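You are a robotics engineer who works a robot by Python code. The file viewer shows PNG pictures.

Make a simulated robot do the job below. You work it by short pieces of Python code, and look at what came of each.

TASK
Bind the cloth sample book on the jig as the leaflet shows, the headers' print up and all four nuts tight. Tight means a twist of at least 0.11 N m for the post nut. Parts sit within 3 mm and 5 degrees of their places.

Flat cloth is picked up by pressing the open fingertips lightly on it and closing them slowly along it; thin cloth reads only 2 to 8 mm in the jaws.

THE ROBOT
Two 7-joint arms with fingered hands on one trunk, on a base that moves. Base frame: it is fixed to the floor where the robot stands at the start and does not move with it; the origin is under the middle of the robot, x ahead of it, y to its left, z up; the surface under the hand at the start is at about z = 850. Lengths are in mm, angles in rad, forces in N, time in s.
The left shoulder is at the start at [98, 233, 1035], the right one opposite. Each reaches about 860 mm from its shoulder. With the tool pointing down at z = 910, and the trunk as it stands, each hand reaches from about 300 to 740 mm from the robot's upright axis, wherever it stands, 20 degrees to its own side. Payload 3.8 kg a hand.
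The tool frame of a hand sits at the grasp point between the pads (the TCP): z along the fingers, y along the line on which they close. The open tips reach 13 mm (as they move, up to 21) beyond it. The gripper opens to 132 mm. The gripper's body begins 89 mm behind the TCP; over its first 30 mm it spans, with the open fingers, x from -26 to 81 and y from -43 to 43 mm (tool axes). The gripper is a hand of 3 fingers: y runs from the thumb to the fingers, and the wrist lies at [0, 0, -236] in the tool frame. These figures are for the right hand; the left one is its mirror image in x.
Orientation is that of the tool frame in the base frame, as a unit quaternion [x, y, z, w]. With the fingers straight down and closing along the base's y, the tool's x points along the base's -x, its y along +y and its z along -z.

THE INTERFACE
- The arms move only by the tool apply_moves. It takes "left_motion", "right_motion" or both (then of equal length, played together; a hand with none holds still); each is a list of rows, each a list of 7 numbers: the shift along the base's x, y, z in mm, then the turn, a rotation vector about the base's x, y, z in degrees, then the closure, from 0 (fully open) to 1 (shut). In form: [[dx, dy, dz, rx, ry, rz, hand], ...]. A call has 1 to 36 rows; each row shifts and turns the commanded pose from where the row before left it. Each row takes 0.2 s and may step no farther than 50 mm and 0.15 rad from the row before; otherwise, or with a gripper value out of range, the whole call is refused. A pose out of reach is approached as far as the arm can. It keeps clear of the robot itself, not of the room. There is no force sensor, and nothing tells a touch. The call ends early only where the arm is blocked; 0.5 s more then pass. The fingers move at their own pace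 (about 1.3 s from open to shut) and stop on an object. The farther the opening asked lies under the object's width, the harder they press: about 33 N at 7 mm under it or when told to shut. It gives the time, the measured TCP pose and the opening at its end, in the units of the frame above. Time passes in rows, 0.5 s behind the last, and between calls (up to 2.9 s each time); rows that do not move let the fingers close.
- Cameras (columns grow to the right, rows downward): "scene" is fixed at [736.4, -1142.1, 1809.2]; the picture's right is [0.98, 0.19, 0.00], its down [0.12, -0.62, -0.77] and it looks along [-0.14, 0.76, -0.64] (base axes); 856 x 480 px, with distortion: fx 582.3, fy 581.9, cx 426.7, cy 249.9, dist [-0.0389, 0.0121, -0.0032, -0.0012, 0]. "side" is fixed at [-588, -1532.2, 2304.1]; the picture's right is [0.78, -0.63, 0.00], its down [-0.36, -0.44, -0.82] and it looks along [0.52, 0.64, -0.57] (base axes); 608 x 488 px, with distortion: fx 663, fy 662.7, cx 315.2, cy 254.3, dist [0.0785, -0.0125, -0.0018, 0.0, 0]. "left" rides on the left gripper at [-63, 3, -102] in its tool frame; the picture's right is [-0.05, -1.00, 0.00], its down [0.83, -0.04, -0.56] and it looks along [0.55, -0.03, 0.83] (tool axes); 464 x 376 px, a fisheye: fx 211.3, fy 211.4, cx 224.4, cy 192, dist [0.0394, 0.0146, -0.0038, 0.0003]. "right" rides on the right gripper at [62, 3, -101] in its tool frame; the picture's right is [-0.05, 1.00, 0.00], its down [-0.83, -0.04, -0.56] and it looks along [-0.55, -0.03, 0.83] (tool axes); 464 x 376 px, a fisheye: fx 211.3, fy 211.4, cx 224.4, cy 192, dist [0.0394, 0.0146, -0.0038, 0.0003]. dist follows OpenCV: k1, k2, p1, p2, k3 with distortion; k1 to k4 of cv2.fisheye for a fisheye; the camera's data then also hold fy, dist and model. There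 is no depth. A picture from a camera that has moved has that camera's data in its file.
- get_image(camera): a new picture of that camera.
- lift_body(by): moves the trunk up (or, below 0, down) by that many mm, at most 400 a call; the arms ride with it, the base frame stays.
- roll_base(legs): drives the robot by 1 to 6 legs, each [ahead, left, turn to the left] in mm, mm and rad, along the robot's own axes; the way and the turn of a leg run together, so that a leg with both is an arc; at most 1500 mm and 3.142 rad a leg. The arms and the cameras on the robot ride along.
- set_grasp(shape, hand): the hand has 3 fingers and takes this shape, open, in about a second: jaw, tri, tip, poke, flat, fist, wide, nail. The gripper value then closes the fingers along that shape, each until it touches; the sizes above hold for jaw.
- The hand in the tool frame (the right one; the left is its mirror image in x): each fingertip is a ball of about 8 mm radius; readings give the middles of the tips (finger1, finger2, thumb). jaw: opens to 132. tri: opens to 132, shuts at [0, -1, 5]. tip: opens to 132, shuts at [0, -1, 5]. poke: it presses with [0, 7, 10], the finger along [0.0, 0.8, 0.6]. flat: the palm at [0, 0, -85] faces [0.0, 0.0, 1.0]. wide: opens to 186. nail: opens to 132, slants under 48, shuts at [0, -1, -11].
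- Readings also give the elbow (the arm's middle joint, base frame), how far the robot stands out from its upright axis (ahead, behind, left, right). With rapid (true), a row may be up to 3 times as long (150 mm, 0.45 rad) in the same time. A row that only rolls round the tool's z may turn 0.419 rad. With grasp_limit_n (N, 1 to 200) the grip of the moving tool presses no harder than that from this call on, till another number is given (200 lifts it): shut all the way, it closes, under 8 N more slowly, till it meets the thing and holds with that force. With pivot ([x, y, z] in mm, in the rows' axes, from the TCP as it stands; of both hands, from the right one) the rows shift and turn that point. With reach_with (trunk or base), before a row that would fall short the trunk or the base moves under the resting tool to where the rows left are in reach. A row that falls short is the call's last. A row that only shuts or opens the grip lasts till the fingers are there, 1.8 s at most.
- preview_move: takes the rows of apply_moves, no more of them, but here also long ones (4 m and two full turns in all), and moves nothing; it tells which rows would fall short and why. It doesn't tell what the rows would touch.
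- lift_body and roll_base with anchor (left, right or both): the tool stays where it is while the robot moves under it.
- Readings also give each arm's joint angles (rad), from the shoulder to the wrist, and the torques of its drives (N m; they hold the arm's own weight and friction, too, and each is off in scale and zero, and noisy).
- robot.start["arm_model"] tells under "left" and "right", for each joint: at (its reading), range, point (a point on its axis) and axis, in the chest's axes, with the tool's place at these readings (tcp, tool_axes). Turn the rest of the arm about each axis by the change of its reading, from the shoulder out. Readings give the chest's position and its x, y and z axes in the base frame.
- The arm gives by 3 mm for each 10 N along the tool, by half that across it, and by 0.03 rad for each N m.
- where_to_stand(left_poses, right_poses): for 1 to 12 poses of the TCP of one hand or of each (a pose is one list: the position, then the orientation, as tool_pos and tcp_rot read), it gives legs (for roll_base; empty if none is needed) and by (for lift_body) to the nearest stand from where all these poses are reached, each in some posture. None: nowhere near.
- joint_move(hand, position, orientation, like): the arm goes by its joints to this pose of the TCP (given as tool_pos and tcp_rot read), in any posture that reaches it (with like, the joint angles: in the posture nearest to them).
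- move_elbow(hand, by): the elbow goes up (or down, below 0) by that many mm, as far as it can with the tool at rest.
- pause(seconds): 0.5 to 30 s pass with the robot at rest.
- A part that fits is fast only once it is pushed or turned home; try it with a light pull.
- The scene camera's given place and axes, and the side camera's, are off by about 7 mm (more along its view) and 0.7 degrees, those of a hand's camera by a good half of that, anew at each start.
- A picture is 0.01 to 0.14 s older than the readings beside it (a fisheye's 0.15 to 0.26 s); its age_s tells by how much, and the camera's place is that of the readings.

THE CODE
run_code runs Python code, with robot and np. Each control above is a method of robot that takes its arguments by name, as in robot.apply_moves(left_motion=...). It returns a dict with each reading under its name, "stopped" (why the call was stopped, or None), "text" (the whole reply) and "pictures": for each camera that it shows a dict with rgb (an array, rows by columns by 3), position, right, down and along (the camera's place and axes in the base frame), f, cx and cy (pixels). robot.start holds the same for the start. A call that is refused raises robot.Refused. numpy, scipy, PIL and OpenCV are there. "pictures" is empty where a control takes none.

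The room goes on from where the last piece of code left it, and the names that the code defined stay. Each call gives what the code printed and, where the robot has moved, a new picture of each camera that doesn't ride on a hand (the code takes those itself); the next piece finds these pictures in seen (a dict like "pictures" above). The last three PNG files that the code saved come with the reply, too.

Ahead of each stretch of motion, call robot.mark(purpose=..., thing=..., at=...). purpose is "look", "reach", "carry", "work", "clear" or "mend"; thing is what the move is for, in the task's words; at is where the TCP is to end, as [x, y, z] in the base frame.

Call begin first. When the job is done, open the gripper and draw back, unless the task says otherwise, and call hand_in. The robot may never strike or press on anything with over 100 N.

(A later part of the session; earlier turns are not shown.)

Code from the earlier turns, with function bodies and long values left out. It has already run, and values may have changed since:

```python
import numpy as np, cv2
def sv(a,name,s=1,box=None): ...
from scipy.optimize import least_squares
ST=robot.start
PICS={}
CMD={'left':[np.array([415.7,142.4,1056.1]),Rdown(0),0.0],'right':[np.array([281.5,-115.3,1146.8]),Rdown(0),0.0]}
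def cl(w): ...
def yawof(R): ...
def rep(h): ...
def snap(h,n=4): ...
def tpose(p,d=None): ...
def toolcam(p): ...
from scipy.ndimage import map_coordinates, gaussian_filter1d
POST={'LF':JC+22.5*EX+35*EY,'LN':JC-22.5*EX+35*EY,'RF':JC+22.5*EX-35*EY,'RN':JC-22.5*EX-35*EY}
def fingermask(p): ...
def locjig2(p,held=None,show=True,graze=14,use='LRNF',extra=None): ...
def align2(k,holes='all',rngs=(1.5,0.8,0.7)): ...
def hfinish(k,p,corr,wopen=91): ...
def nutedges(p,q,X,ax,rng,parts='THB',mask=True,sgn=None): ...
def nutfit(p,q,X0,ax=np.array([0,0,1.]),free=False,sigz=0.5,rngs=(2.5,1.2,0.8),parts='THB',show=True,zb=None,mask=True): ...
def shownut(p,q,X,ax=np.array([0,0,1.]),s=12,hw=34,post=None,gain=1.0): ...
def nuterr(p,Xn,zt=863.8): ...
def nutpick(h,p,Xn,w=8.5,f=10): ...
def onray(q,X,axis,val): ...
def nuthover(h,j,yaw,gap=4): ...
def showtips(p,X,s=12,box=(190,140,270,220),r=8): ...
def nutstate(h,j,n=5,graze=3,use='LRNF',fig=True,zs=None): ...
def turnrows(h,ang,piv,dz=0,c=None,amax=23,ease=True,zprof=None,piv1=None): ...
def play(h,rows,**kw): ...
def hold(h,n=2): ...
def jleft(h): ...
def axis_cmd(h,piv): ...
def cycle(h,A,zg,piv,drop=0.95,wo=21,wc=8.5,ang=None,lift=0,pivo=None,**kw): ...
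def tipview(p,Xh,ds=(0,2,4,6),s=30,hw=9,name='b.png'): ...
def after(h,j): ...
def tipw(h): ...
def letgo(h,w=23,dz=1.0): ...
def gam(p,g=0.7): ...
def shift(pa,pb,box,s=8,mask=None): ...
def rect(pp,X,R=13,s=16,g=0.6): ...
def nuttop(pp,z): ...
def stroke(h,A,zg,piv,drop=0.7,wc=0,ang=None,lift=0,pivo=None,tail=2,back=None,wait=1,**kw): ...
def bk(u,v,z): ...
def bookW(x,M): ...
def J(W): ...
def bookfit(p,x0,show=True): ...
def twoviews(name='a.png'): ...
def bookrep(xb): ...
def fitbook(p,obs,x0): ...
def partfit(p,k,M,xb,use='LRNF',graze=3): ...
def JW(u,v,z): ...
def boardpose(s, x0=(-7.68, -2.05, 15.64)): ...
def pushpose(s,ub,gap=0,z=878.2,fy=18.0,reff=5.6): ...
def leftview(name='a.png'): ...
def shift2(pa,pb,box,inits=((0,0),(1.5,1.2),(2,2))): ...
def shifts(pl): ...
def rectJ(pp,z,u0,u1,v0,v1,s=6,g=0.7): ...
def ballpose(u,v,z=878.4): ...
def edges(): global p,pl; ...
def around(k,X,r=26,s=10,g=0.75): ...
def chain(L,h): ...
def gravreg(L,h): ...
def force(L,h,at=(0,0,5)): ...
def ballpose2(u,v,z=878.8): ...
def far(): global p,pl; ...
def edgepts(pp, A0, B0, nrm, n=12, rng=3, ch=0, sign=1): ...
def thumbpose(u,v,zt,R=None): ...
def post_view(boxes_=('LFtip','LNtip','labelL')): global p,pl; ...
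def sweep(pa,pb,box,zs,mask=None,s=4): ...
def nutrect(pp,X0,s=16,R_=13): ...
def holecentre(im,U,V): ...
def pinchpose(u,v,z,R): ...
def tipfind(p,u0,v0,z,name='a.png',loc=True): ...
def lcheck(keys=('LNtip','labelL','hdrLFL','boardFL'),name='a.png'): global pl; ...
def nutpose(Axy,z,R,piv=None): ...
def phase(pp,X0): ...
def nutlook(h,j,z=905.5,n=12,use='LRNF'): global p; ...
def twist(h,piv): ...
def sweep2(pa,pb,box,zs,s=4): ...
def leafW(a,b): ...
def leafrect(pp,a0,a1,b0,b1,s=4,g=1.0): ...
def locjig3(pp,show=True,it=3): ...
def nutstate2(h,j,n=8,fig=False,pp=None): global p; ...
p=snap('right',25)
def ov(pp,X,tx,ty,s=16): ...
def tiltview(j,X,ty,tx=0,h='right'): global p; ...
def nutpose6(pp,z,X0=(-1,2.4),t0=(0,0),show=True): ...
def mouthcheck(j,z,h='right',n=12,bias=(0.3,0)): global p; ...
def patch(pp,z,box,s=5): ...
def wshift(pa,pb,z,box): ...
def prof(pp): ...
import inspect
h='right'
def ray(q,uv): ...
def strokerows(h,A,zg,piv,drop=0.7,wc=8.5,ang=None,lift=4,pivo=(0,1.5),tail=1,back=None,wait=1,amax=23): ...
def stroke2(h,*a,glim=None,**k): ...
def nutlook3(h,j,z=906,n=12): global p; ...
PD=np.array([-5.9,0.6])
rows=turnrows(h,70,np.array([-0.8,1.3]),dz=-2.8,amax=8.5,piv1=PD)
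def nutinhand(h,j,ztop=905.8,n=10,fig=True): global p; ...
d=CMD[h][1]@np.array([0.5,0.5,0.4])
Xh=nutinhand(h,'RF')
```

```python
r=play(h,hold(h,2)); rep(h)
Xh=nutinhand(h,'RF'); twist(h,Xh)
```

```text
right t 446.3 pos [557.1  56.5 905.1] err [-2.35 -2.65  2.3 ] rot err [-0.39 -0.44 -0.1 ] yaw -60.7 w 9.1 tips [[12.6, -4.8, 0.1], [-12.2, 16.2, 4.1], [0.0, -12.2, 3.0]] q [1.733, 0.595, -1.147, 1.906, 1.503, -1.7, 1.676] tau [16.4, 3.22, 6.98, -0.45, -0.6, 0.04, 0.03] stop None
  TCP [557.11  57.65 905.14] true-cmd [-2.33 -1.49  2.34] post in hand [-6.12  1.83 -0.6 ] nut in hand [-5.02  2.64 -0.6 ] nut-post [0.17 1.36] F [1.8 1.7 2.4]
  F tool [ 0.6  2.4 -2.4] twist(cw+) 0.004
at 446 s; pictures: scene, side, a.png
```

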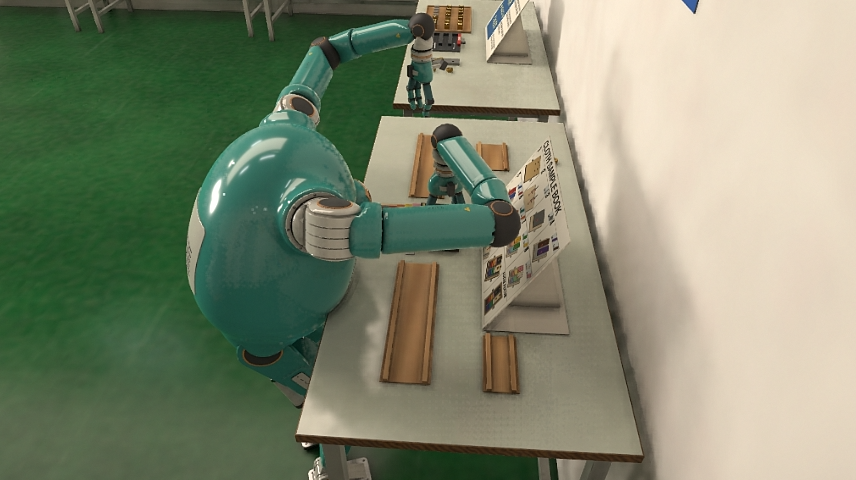

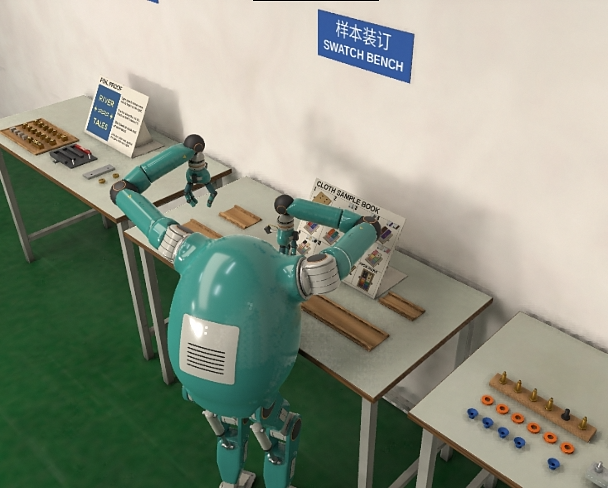

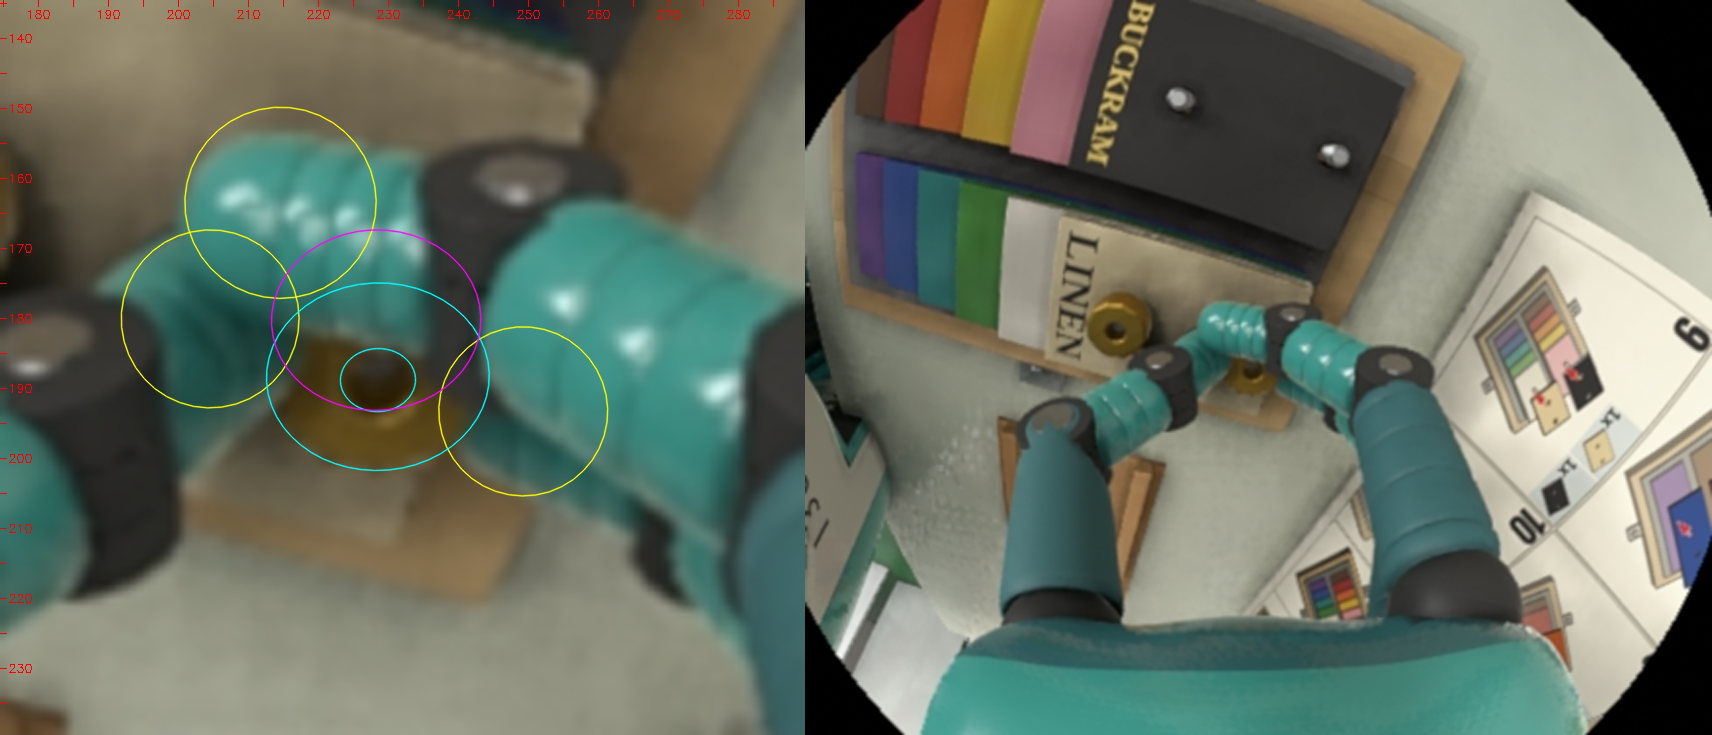

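```python
PT=np.array([-5.5,2.0])
rows=turnrows(h,-20,PT,amax=8,ease=False)
r=play(h,rows); rep(h); twist(h,PT); print(force(ST,h))
Xh=nutinhand(h,'RF')
```

```text
right t 447.3 pos [558.1  60.3 905.7] err [-2.92 -0.14  2.9 ] rot err [-0.4  -0.11  0.3 ] yaw -80.3 w 8.6 tips [[12.6, -4.8, 0.1], [-12.2, 16.2, 4.1], [-0.8, -10.5, 2.4]] q [1.724, 0.585, -1.134, 1.887, 1.501, -1.712, 2.005] tau [15.16, 4.79, 6.67, 0.08, -0.53, -0.39, 0.15] stop None
  F tool [-0.5  2.6 -2. ] twist(cw+) 0.123
(array([2.6, 0. , 2. ]), array([ 0.63,  1.9 ,  0.61, -0.43, -0.51, -0.34,  0.11]))
  TCP [557.97  60.81 906.14] true-cmd [-3.05  0.38  3.34] post in hand [-8.18  2.18  0.4 ] nut in hand [-7.15  2.37  0.4 ] nut-post [-0.01  1.04] F [2.6 0.  2. ]
at 447 s; pictures: scene, side, a.png
```

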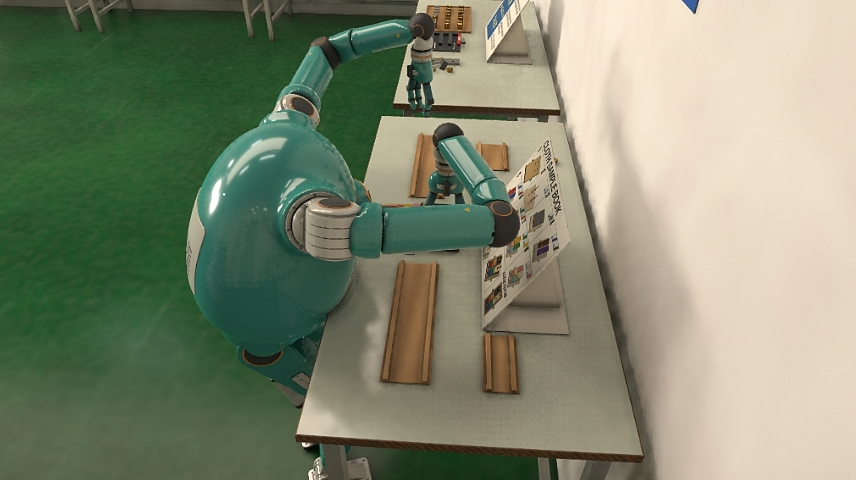

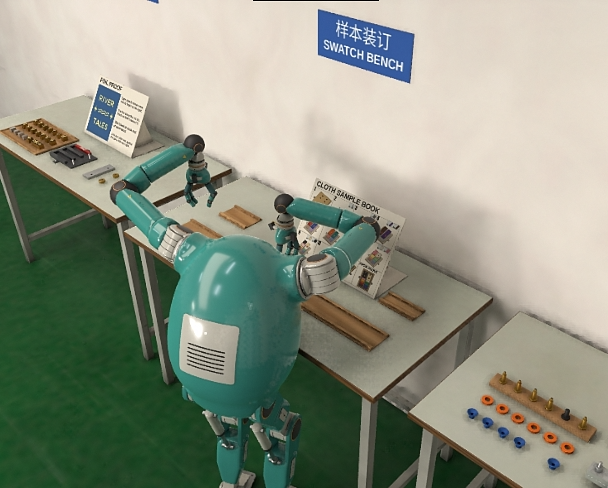

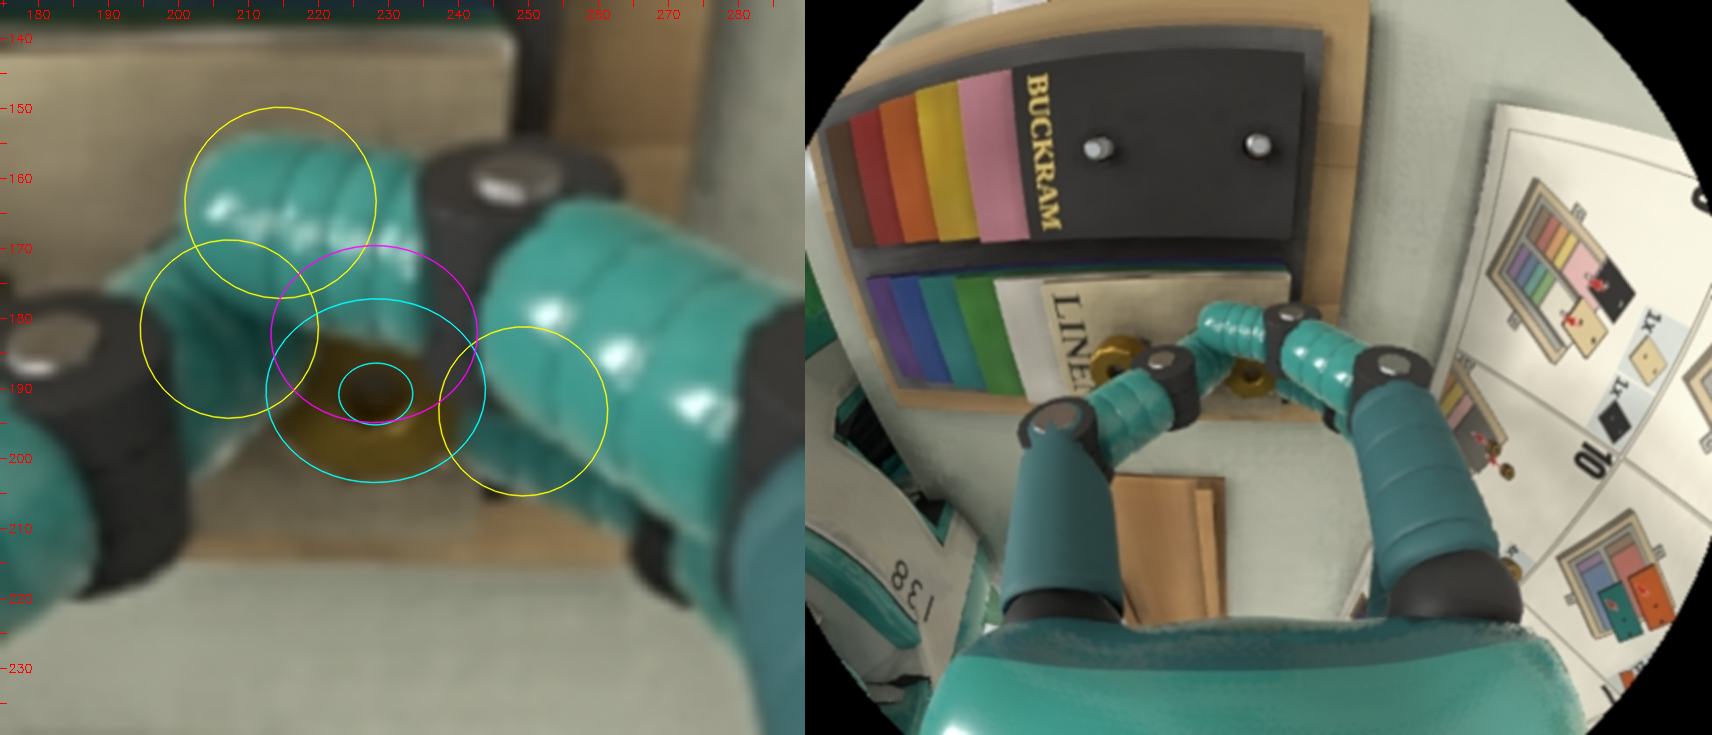

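```python
rows=turnrows(h,-20,np.array([-7.0,2.2]),amax=8,ease=False,piv1=np.array([-6.0,2.0]))
r=play(h,rows); rep(h); twist(h,PT); print(force(ST,h))
Xh=nutinhand(h,'RF')
```

```text
right t 448.2 pos [560.4  61.8 905.4] err [-3.07  1.64  2.6 ] rot err [-0.1  -0.23  0.02] yaw -100.6 w 8.2 tips [[12.6, -4.8, 0.1], [-12.2, 16.2, 4.1], [-0.8, -10.5, 2.4]] q [1.733, 0.592, -1.14, 1.887, 1.501, -1.705, 2.351] tau [14.57, 5.15, 6.11, -0.25, -0.44, -0.75, 0.08] stop None
  F tool [-0.8  3.3 -1. ] twist(cw+) 0.057
(array([ 3.1, -1.4,  1. ]), array([-0.09,  2.2 ,  0.01, -0.73, -0.41, -0.7 ,  0.04]))
  TCP [560.68  61.37 906.32] true-cmd [-2.79  1.21  3.52] post in hand [-7.91  2.23  0.53] nut in hand [-7.58  1.81  0.54] nut-post [-0.36  0.39] F [ 3.1 -1.4  1. ]
at 448 s; pictures: scene, side, a.png
```

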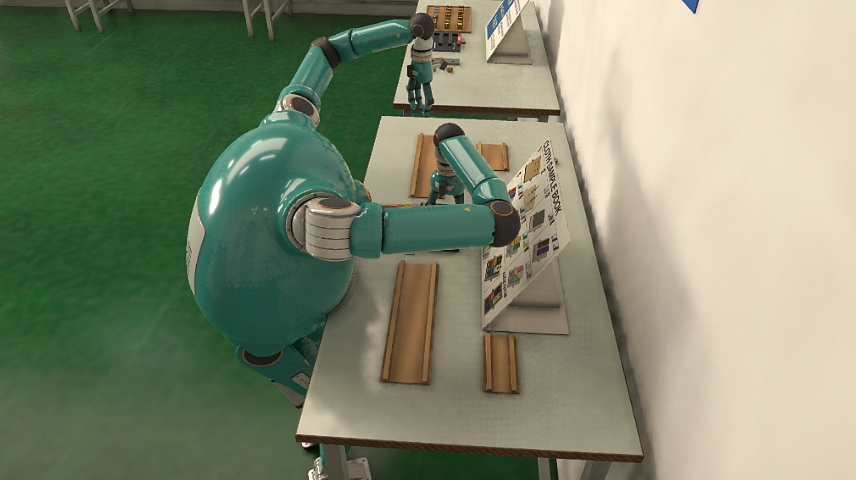

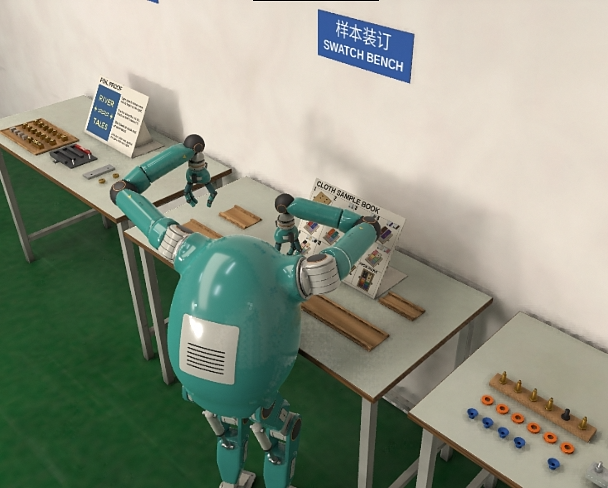

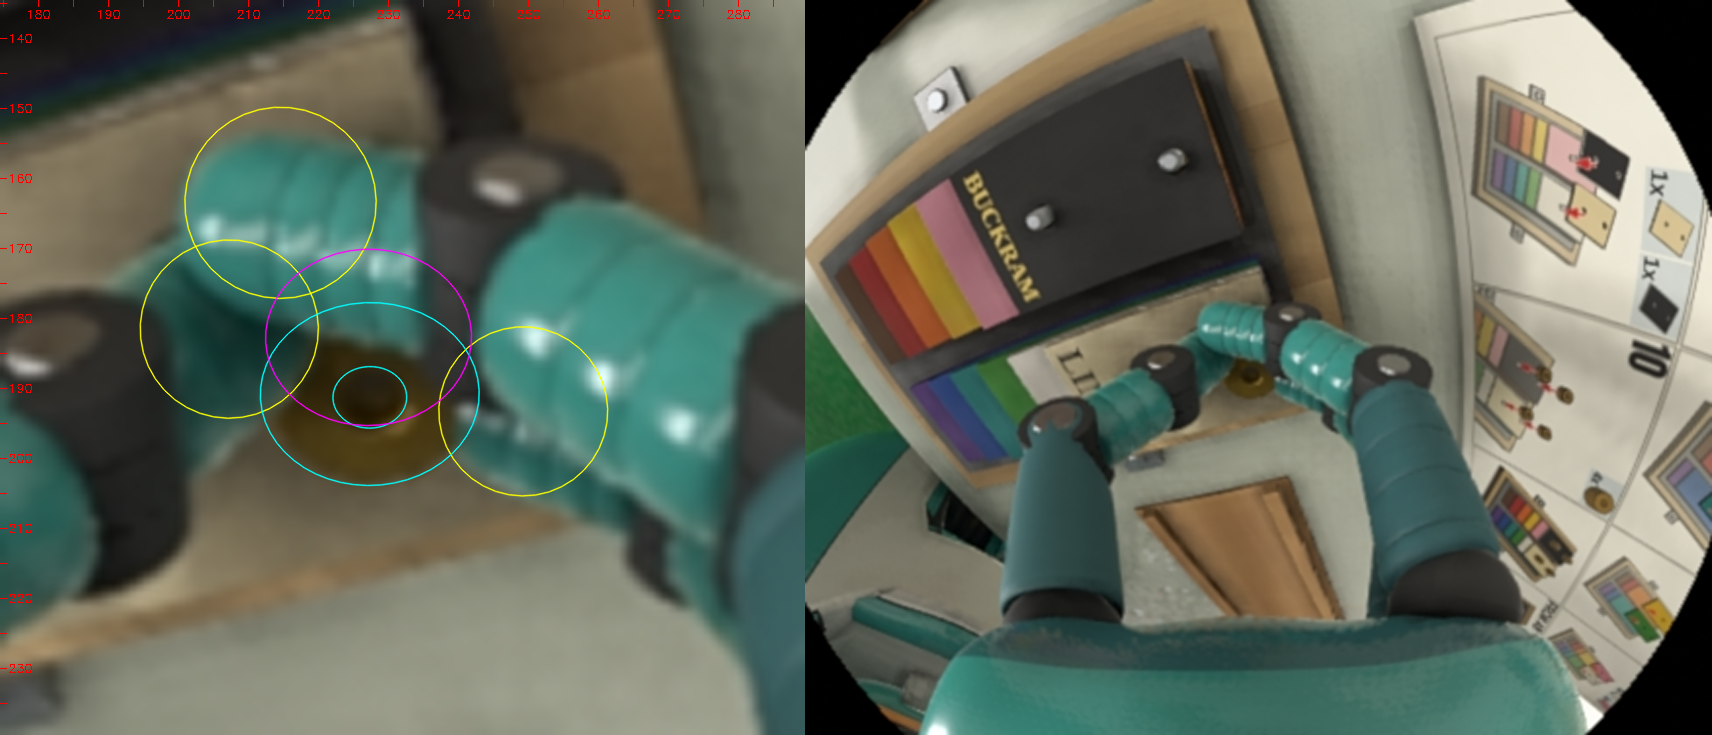

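```python
for i in range(5):
    g=robot.get_image(camera='right'); print(g.get('clock'),g.get('right_joint torques'),g.get('right_fingertips'),g.get('right_grip_width'))
ims=[]
for k in ['R238','R239','R240','R241','R242']:
    pp=PICS[k]; P,R=tpose(pp)
    Xh=nutfit(pp,toolcam(pp),R.T@(np.r_[POST['RF'][:2],905.8]-P),ax=np.array([0,0,-1.]),sigz=0.02,mask=False,parts='H',rngs=(2.5,1.5,1.0),show=False)
    im,U,V=nutrect(pp,P+R@Xh); v=(np.clip(im/im[150:380,60:360].max(),0,1)**0.7*255).astype(np.uint8).copy(); cv2.putText(v,k+' %.0f'%yawof(R),(3,16),0,0.55,(255,255,255),2); ims.append(v)
sv(np.hstack(ims),'a.png',1)
```

```text
None None None None
None None None None
None None None None
None None None None
None None None None
at 448 s; pictures: none, as the robot has not moved
```

View /tmp/a.png

```text
The path /tmp/a.png does not exist. Please provide a valid path.
```

```python
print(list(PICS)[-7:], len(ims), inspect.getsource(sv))
sv(np.hstack(ims),'c.png',1)
```

```text
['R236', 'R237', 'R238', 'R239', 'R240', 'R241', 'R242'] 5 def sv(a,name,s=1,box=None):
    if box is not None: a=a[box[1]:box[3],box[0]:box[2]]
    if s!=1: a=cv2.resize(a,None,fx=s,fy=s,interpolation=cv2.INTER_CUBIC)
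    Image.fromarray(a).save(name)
at 448 s; pictures: none, as the robot has not moved
```

```python
import os
print(os.getcwd(), ims[0].shape)
sv(np.vstack([np.hstack(ims[:3]),np.hstack([ims[3],ims[4],ims[4]*0])]),'a.png',1)
```

```text
/workdir/runs/start0 (416, 416, 3)
at 448 s; pictures: a.png
```

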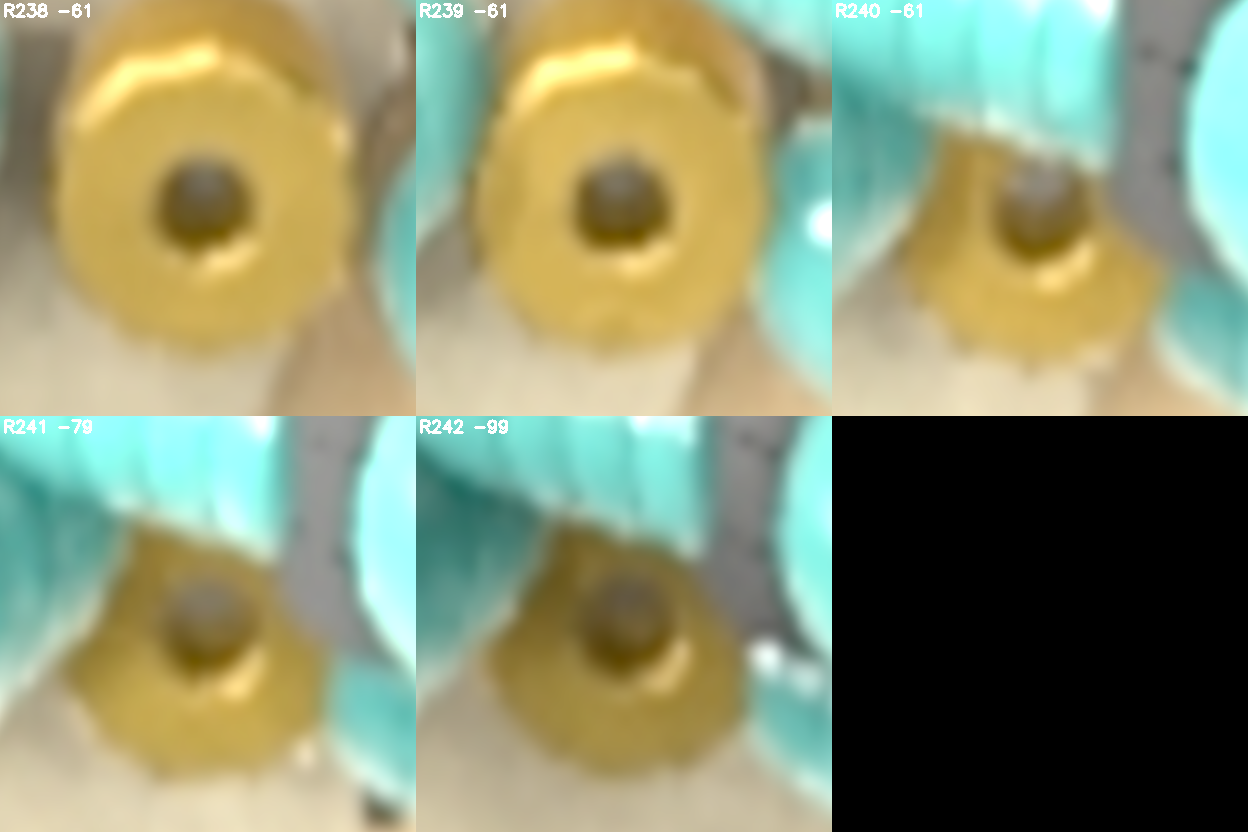

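```python
def arcphase(pp,j,a0=200,a1=335,ztop=905.8):
    P,R=tpose(pp)
    Xh=nutfit(pp,toolcam(pp),R.T@(np.r_[POST[j][:2],ztop]-P),ax=np.array([0,0,-1.]),sigz=0.02,mask=False,parts='H',rngs=(2.5,1.5,1.0),show=False)
    im,U,V=nutrect(pp,P+R@Xh); s=16; th=np.radians(np.arange(a0,a1,1.5)); rs=np.arange(7.8,12,0.05)
    out=[]
    for nm,ch in(('B',im[...,2]),('L',im.sum(2)/3)):
        pr=np.array([map_coordinates(ch,[(13-rs*np.sin(t))*s,(13+rs*np.cos(t))*s],order=1) for t in th])
        lo=pr[:,:10].mean(1); hi=pr[:,-10:].mean(1); u=(pr-lo[:,None])/(hi-lo)[:,None]; re=rs[0]+0.05*(1-u.clip(0,1)).sum(1)
        A_=np.c_[np.ones(len(th)),np.cos(th),np.sin(th),np.cos(2*th),np.sin(2*th),np.cos(12*th),np.sin(12*th)]
        x=least_squares(lambda x:A_@x-re,[10,0,0,0,0,0,0],loss='cauchy',f_scale=0.1).x; ph=np.degrees(np.arctan2(x[6],x[5]))/12%30
        out.append('%s ph %.1f amp %.2f res %.2f world %.1f'%(nm,ph,np.hypot(x[5],x[6]),np.std(A_@x-re),(ph+yawof(R))%30))
    print(pp['name'],'yaw %.1f'%yawof(R),out)
for k in ['R233','R235','R237','R238','R239','R240','R241','R242']: arcphase(PICS[k],'RF',205,320)
```

```text
R233 yaw -131.0 ['B ph 9.9 amp 0.10 res 0.10 world 28.9', 'L ph 15.2 amp 0.12 res 0.16 world 4.2']
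R235 yaw -130.8 ['B ph 9.1 amp 0.10 res 0.08 world 28.3', 'L ph 10.6 amp 0.13 res 0.13 world 29.8']
R237 yaw -130.7 ['B ph 10.9 amp 0.11 res 0.08 world 0.2', 'L ph 13.1 amp 0.12 res 0.15 world 2.4']
R238 yaw -61.5 ['B ph 3.9 amp 0.06 res 0.32 world 2.5', 'L ph 1.2 amp 0.06 res 0.53 world 29.8']
R239 yaw -60.7 ['B ph 21.5 amp 0.05 res 0.29 world 20.8', 'L ph 25.0 amp 0.09 res 0.92 world 24.3']
R240 yaw -60.6 ['B ph 0.7 amp 0.27 res 0.29 world 0.1', 'L ph 29.8 amp 0.50 res 0.57 world 29.2']
R241 yaw -78.8 ['B ph 20.5 amp 0.22 res 0.18 world 1.7', 'L ph 20.9 amp 0.29 res 0.28 world 2.1']
R242 yaw -98.6 ['B ph 23.6 amp 0.08 res 0.10 world 15.0', 'L ph 22.7 amp 0.08 res 0.15 world 14.1']
at 448 s; pictures: none, as the robot has not moved
```

```python
print(jleft(h))
rows=turnrows(h,-24,np.array([-7.3,2.0]),amax=8.2,ease=False,piv1=np.array([-6.6,1.6]))
r=play(h,rows); rep(h); twist(h,np.array([-7,2.])); print(force(ST,h))
Xh=nutinhand(h,'RF',n=16); arcphase(p,'RF',205,320)
try: lcheck()
except Exception as e: print(e)
```

```text
(np.float64(31.455382952682193), np.float64(300.86013822319524))
right t 449.1 pos [564.3  60.3 906.8] err [-2.22  1.34  4.  ] rot err [-0.46 -0.11  0.11] yaw -124.5 w 8.2 tips [[12.3, -5.8, -1.2], [-12.2, 16.2, 4.1], [-0.8, -10.5, 2.4]] q [1.717, 0.593, -1.122, 1.881, 1.496, -1.719, 2.758] tau [13.89, 4.7, 5.5, 0.74, 0.06, -0.87, 0.08] stop None
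  F tool [-1.7  3.   0.1] twist(cw+) 0.058
(array([ 1.5, -3.1, -0.1]), array([-0.99,  1.75, -0.62,  0.19,  0.09, -0.82,  0.04]))
  TCP [563.85  60.59 906.04] true-cmd [-2.68  1.63  3.24] post in hand [-7.32  2.32  0.29] nut in hand [-7.36  1.81  0.29] nut-post [-0.45  0.25] F [ 1.5 -3.1 -0.1]
R243 yaw -123.8 ['B ph 20.4 amp 0.11 res 0.06 world 16.6', 'L ph 21.0 amp 0.14 res 0.09 world 17.2']
LNtip [0. 0.]
labelL [ 0.06 -0.35]
hdrLFL [0.06 0.15]
boardFL [ 0.66 -0.19]
at 449 s; pictures: scene, side, a.png
```

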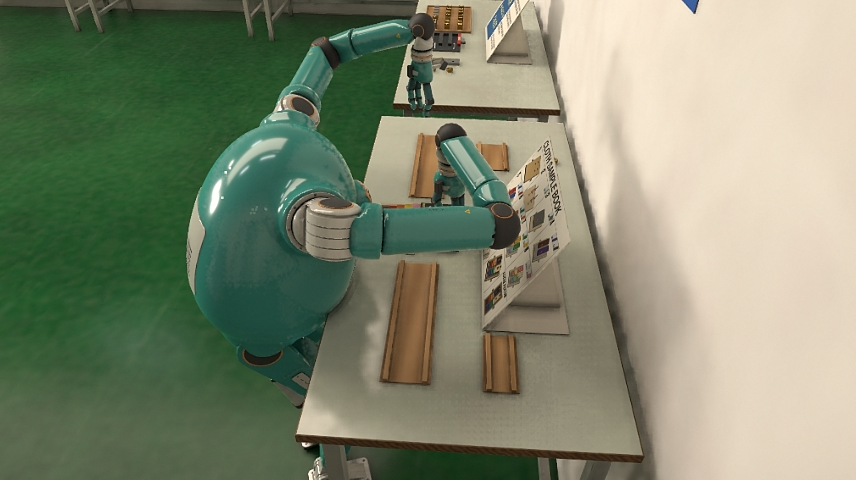

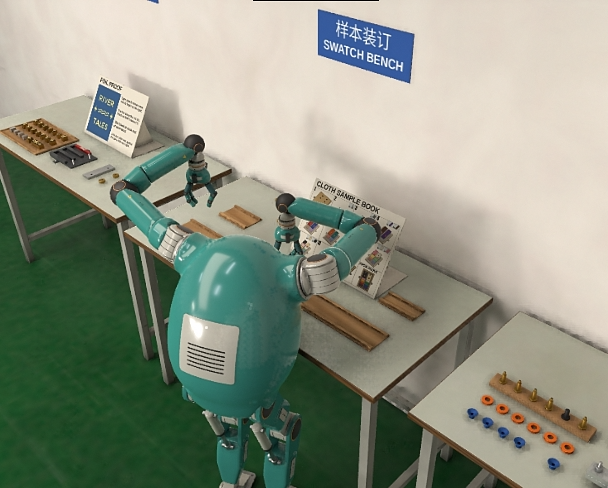

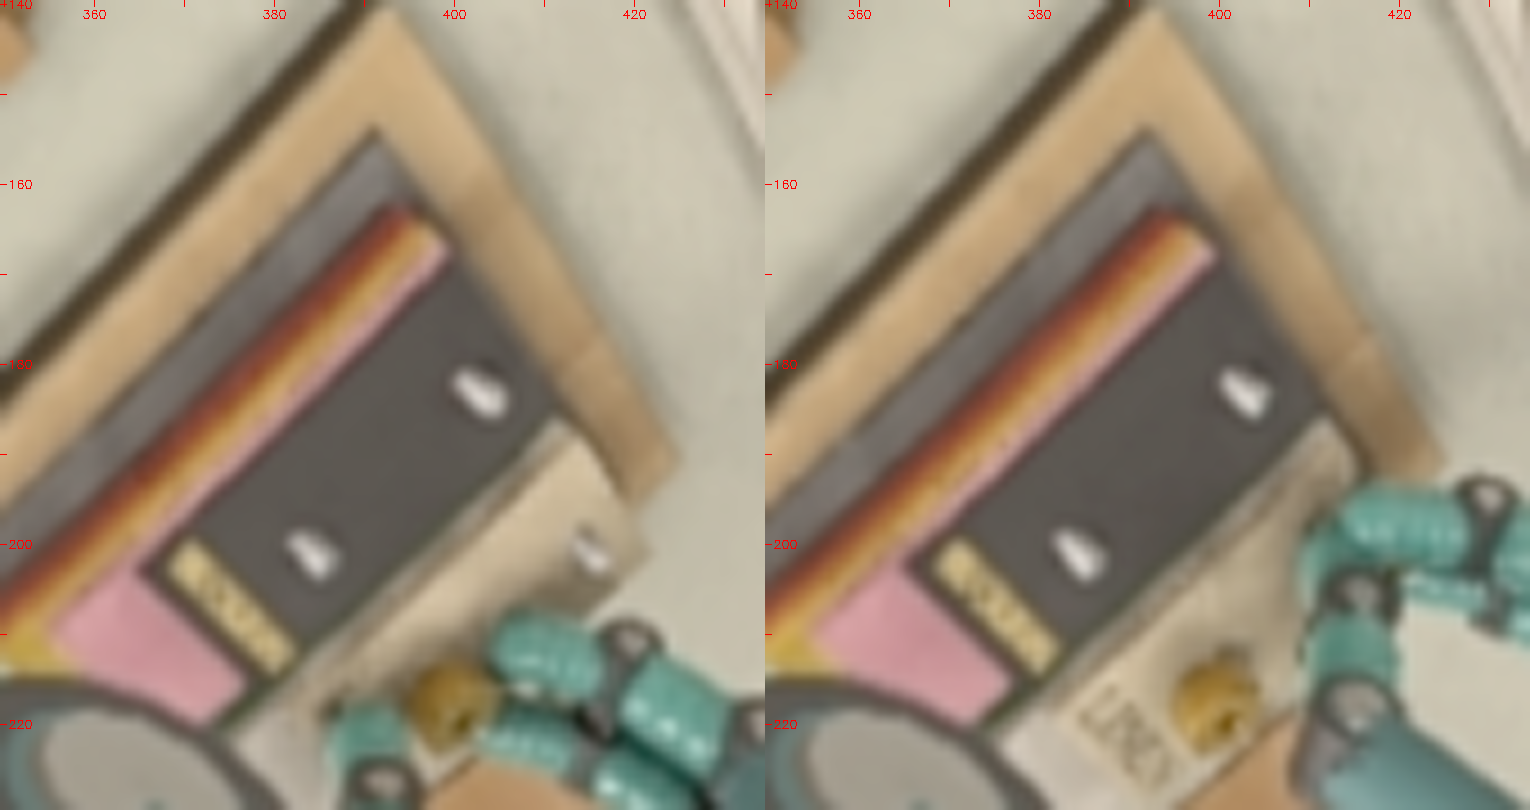

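```python
for k in list(PICS):
    if k[0]=='R' and k[1:].isdigit() and 194<=int(k[1:])<=205:
        try:
            print(PICS[k]['tips'][:,1],end=' '); arcphase(PICS[k],'RN',205,320,905.7)
        except Exception as e: print(k,'err',e)
print([k for k in PICS][:60])
```

```text
[ 4.5  3.1 -5.8] R195 yaw 157.1 ['B ph 12.5 amp 0.44 res 0.69 world 19.7', 'L ph 10.8 amp 0.23 res 0.72 world 17.9']
[ 21.   21.1 -22.4] R196 yaw -155.3 ['B ph 8.1 amp 0.25 res 0.85 world 2.8', 'L ph 11.5 amp 0.53 res 0.62 world 6.2']
[ 12.6  12.5 -14. ] R197 yaw -155.3 ['B ph 26.8 amp 0.10 res 0.69 world 21.6', 'L ph 14.7 amp 0.46 res 0.87 world 9.4']
[  7.6  15.4 -13.5] R198 yaw 159.9 ['B ph 7.7 amp 0.18 res 1.10 world 17.7', 'L ph 1.1 amp 0.08 res 0.15 world 11.1']
[ 20.5  21.2 -20.6] R199 yaw 159.8 ['B ph 16.6 amp 0.11 res 0.50 world 26.5', 'L ph 1.6 amp 0.24 res 0.13 world 11.4']
[  1.   14.  -11.4] R200 yaw 160.0 ['B ph 0.9 amp 0.01 res 0.58 world 10.9', 'L ph 0.4 amp 0.24 res 0.14 world 10.4']
[  0.1  14.  -11.4] R201 yaw 115.3 ['B ph 6.8 amp 0.04 res 0.13 world 2.1', 'L ph 11.7 amp 0.11 res 0.10 world 7.0']
[ 4.  13.2 -9.9] R202 yaw 9.9 ['B ph 14.3 amp 0.15 res 0.19 world 24.2', 'L ph 3.9 amp 0.30 res 1.15 world 13.8']
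[ 4.  13.2 -9.9] R203 yaw 10.0 ['B ph 15.9 amp 0.18 res 0.21 world 25.9', 'L ph 4.3 amp 0.31 res 1.07 world 14.4']
[ 10.7  12.9 -11.7] R204 yaw -110.2 ['B ph 21.7 amp 0.19 res 0.44 world 1.5', 'L ph 21.5 amp 0.21 res 0.62 world 1.3']
[ 19.3  20.1 -22.1] R205 yaw -110.3 ['B ph 23.5 amp 0.08 res 0.49 world 3.2', 'L ph 23.4 amp 0.10 res 0.66 world 3.2']
['S0', 'D0', 'L0', 'R0', 'L1', 'L2', 'L3', 'R4', 'R5', 'L6', 'L7', 'L8', 'L9', 'L10', 'L11', 'L12', 'L13', 'L14', 'L15', 'L16', 'L17', 'R18', 'L19', 'R20', 'L21', 'R22', 'L23', 'R24', 'L25', 'L26', 'R27', 'L28', 'R29', 'R30', 'R31', 'R32', 'R33', 'R34', 'R35', 'R36', 'R37', 'R38', 'L39', 'R40', 'L41', 'L42', 'L43', 'L44', 'L45', 'L46', 'L47', 'L48', 'R49', 'L50', 'R51', 'L52', 'R53', 'L54', 'L55', 'L56']
at 449 s; pictures: none, as the robot has not moved
```

```python
ks=['L3','R5','L7','L9','L11','L13','L15','L17']
sv(np.vstack([np.hstack([PICS[k]['rgb'] for k in ks[:4]]),np.hstack([PICS[k]['rgb'] for k in ks[4:]])]),'a.png',1)
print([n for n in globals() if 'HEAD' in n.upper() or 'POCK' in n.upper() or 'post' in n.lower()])
```

```text
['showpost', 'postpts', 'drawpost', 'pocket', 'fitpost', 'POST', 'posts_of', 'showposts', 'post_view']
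at 449 s; pictures: a.png
```

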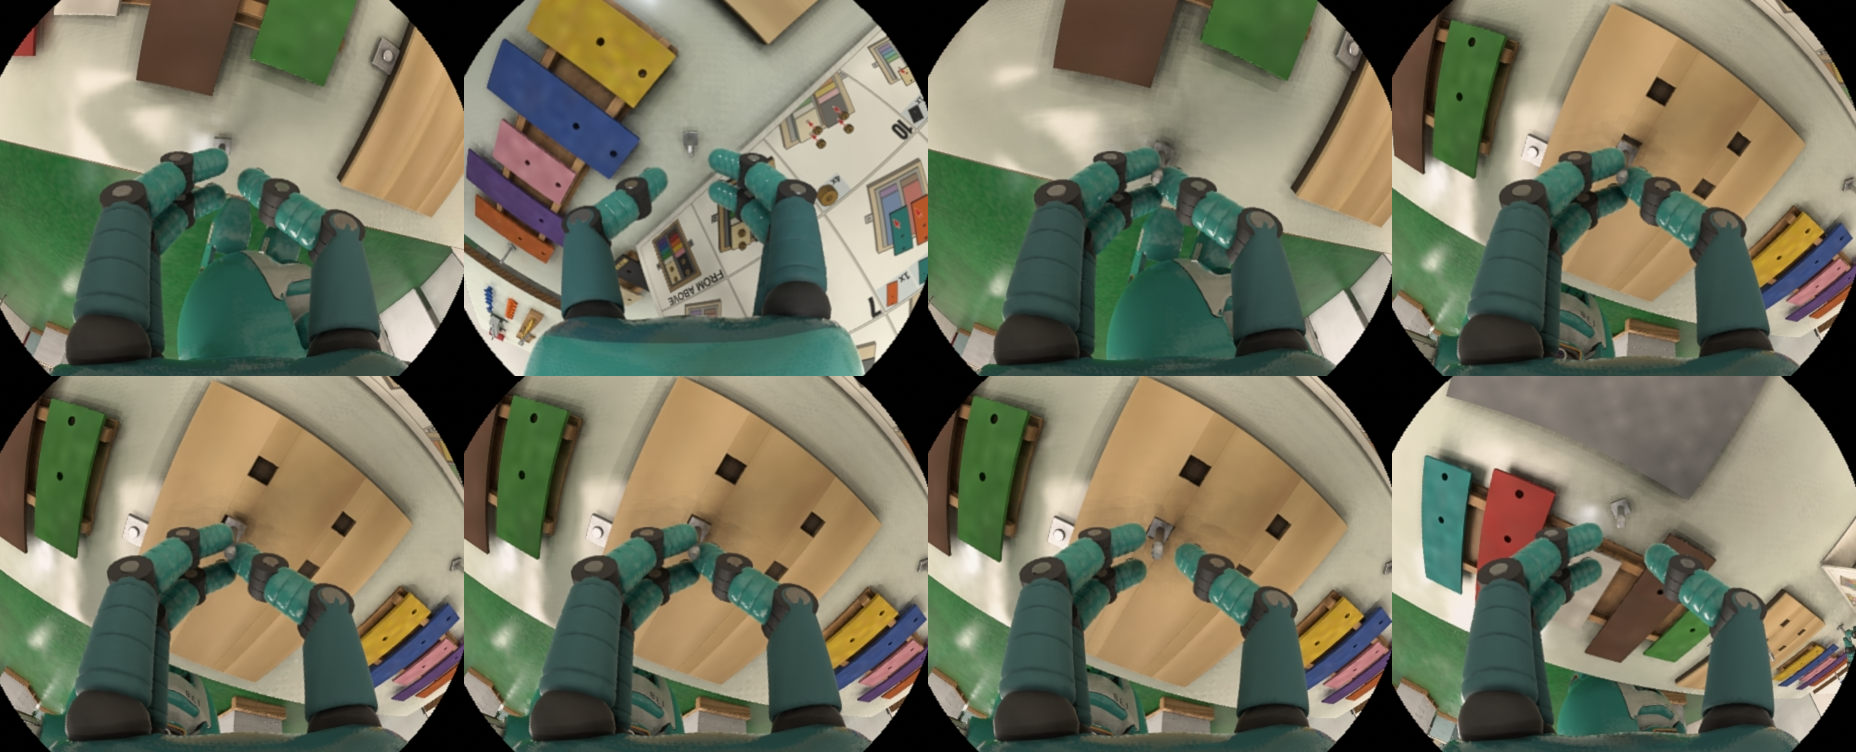

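```python
letgo(h,24,0.0); rep(h); nutlook3(h,'RF',z=905.8,n=16); arcphase(p,'RF',205,320); Xh=nutinhand(h,'RF',fig=False)
```

```text
opened: t 450.8 tips w 13.4 [[12.6, 13.5, 3.7], [-11.2, 16.8, 4.3], [0.3, -14.2, 1.9]]
right t 450.8 pos [564.1  59.9 906.1] err [-2.42  0.94  3.3 ] rot err [-0.46 -0.11  0.01] yaw -124.6 w 21.3 tips [[12.6, 13.5, 3.7], [-11.2, 16.8, 4.3], [0.3, -14.2, 1.9]] q [1.716, 0.595, -1.122, 1.883, 1.496, -1.721, 2.759] tau [14.88, 3.2, 5.81, 0.17, -0.12, -0.36, 0.08] stop None
true TCP [564.94  58.92 906.14] true-cmd [-1.58 -0.04  3.34] post in hand [-6.53  0.58] F [ 1.  -0.8 -0.3] tau7 res 0.04 tipw 13.4
R245 hole [-0.66 -0.16] B/R 0.69 tip edge 0.22 depth 3.82 | n 67 phase 20.5 amp 0.06 yaw -124.7 world phase 15.8
R245 yaw -124.7 ['B ph 17.6 amp 0.10 res 0.06 world 12.9', 'L ph 16.9 amp 0.13 res 0.15 world 12.2']
  TCP [564.9   58.92 906.15] true-cmd [-1.62 -0.03  3.35] post in hand [-6.51  0.62  0.39] nut in hand [-6.75  0.1   0.39] nut-post [-0.56  0.1 ] F [ 1.  -0.8 -0.3]
at 451 s; pictures: scene, side, a.png, b.png
```

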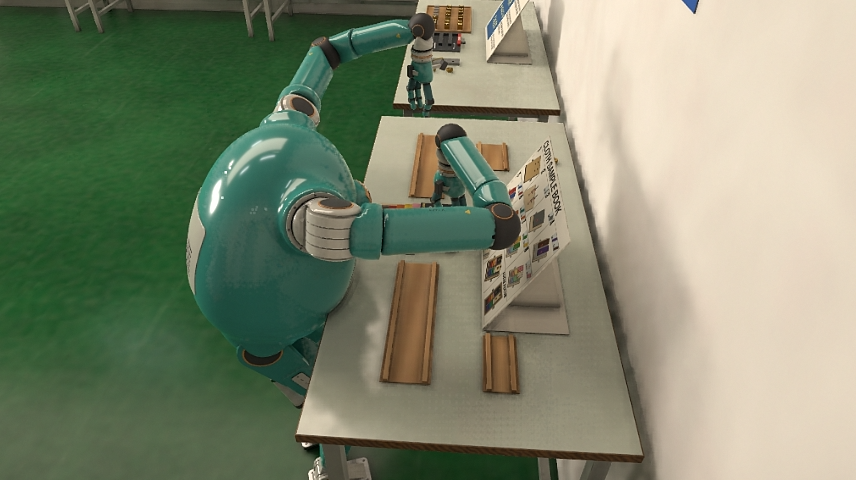

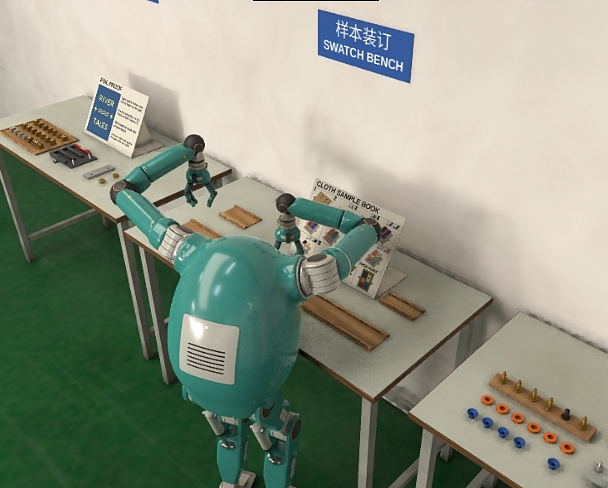

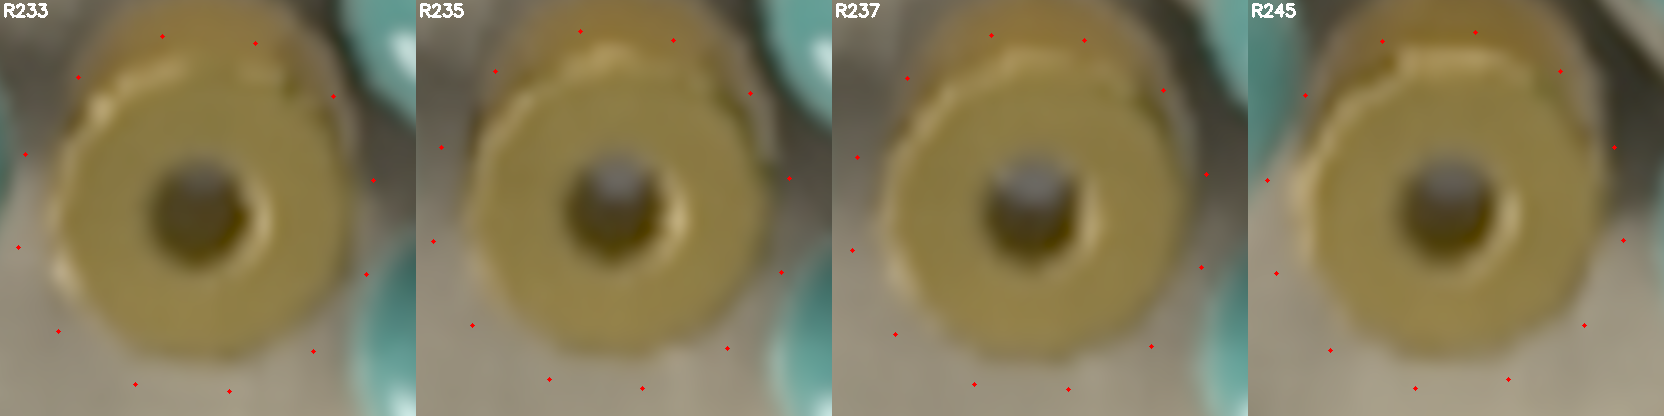

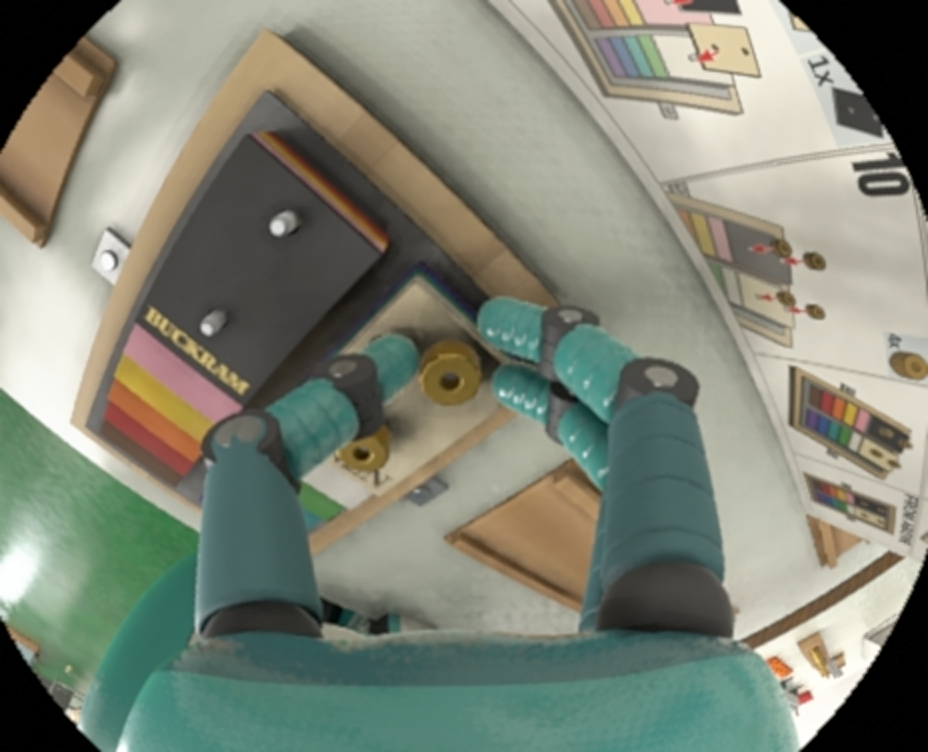

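```python
PB=np.array([5.8,1.2])
rows=turnrows(h,80,np.array([-6.75,0.1]),dz=0.3,amax=8.5,piv1=PB)
r=play(h,rows); rep(h)
Xh=nutinhand(h,'RF',n=14); arcphase(p,'RF',205,335); twist(h,PB)
```

```text
right t 453.5 pos [564.7  48.5 906.8] err [-1.36  0.08  3.7 ] rot err [-0.26 -0.64  0.01] yaw -44.6 w 25.3 tips [[12.2, 19.8, 5.1], [-11.8, 19.8, 5.3], [0.2, -20.6, 3.4]] q [1.738, 0.634, -1.15, 1.934, 1.515, -1.695, 1.388] tau [14.47, 2.79, 5.95, 0.62, -0.08, 0.0, 0.09] stop None
  TCP [565.14  48.48 906.67] true-cmd [-0.93  0.07  3.57] post in hand [5.78 0.92 0.82] nut in hand [5.92 1.35 0.82] nut-post [0.21 0.4 ] F [ 0.   0.3 -0.1]
R247 yaw -44.9 ['B ph 22.7 amp 0.07 res 0.54 world 7.8', 'L ph 5.4 amp 0.11 res 0.87 world 20.5']
  F tool [0.2 0.2 0.1] twist(cw+) 0.049
at 454 s; pictures: scene, side, a.png
```

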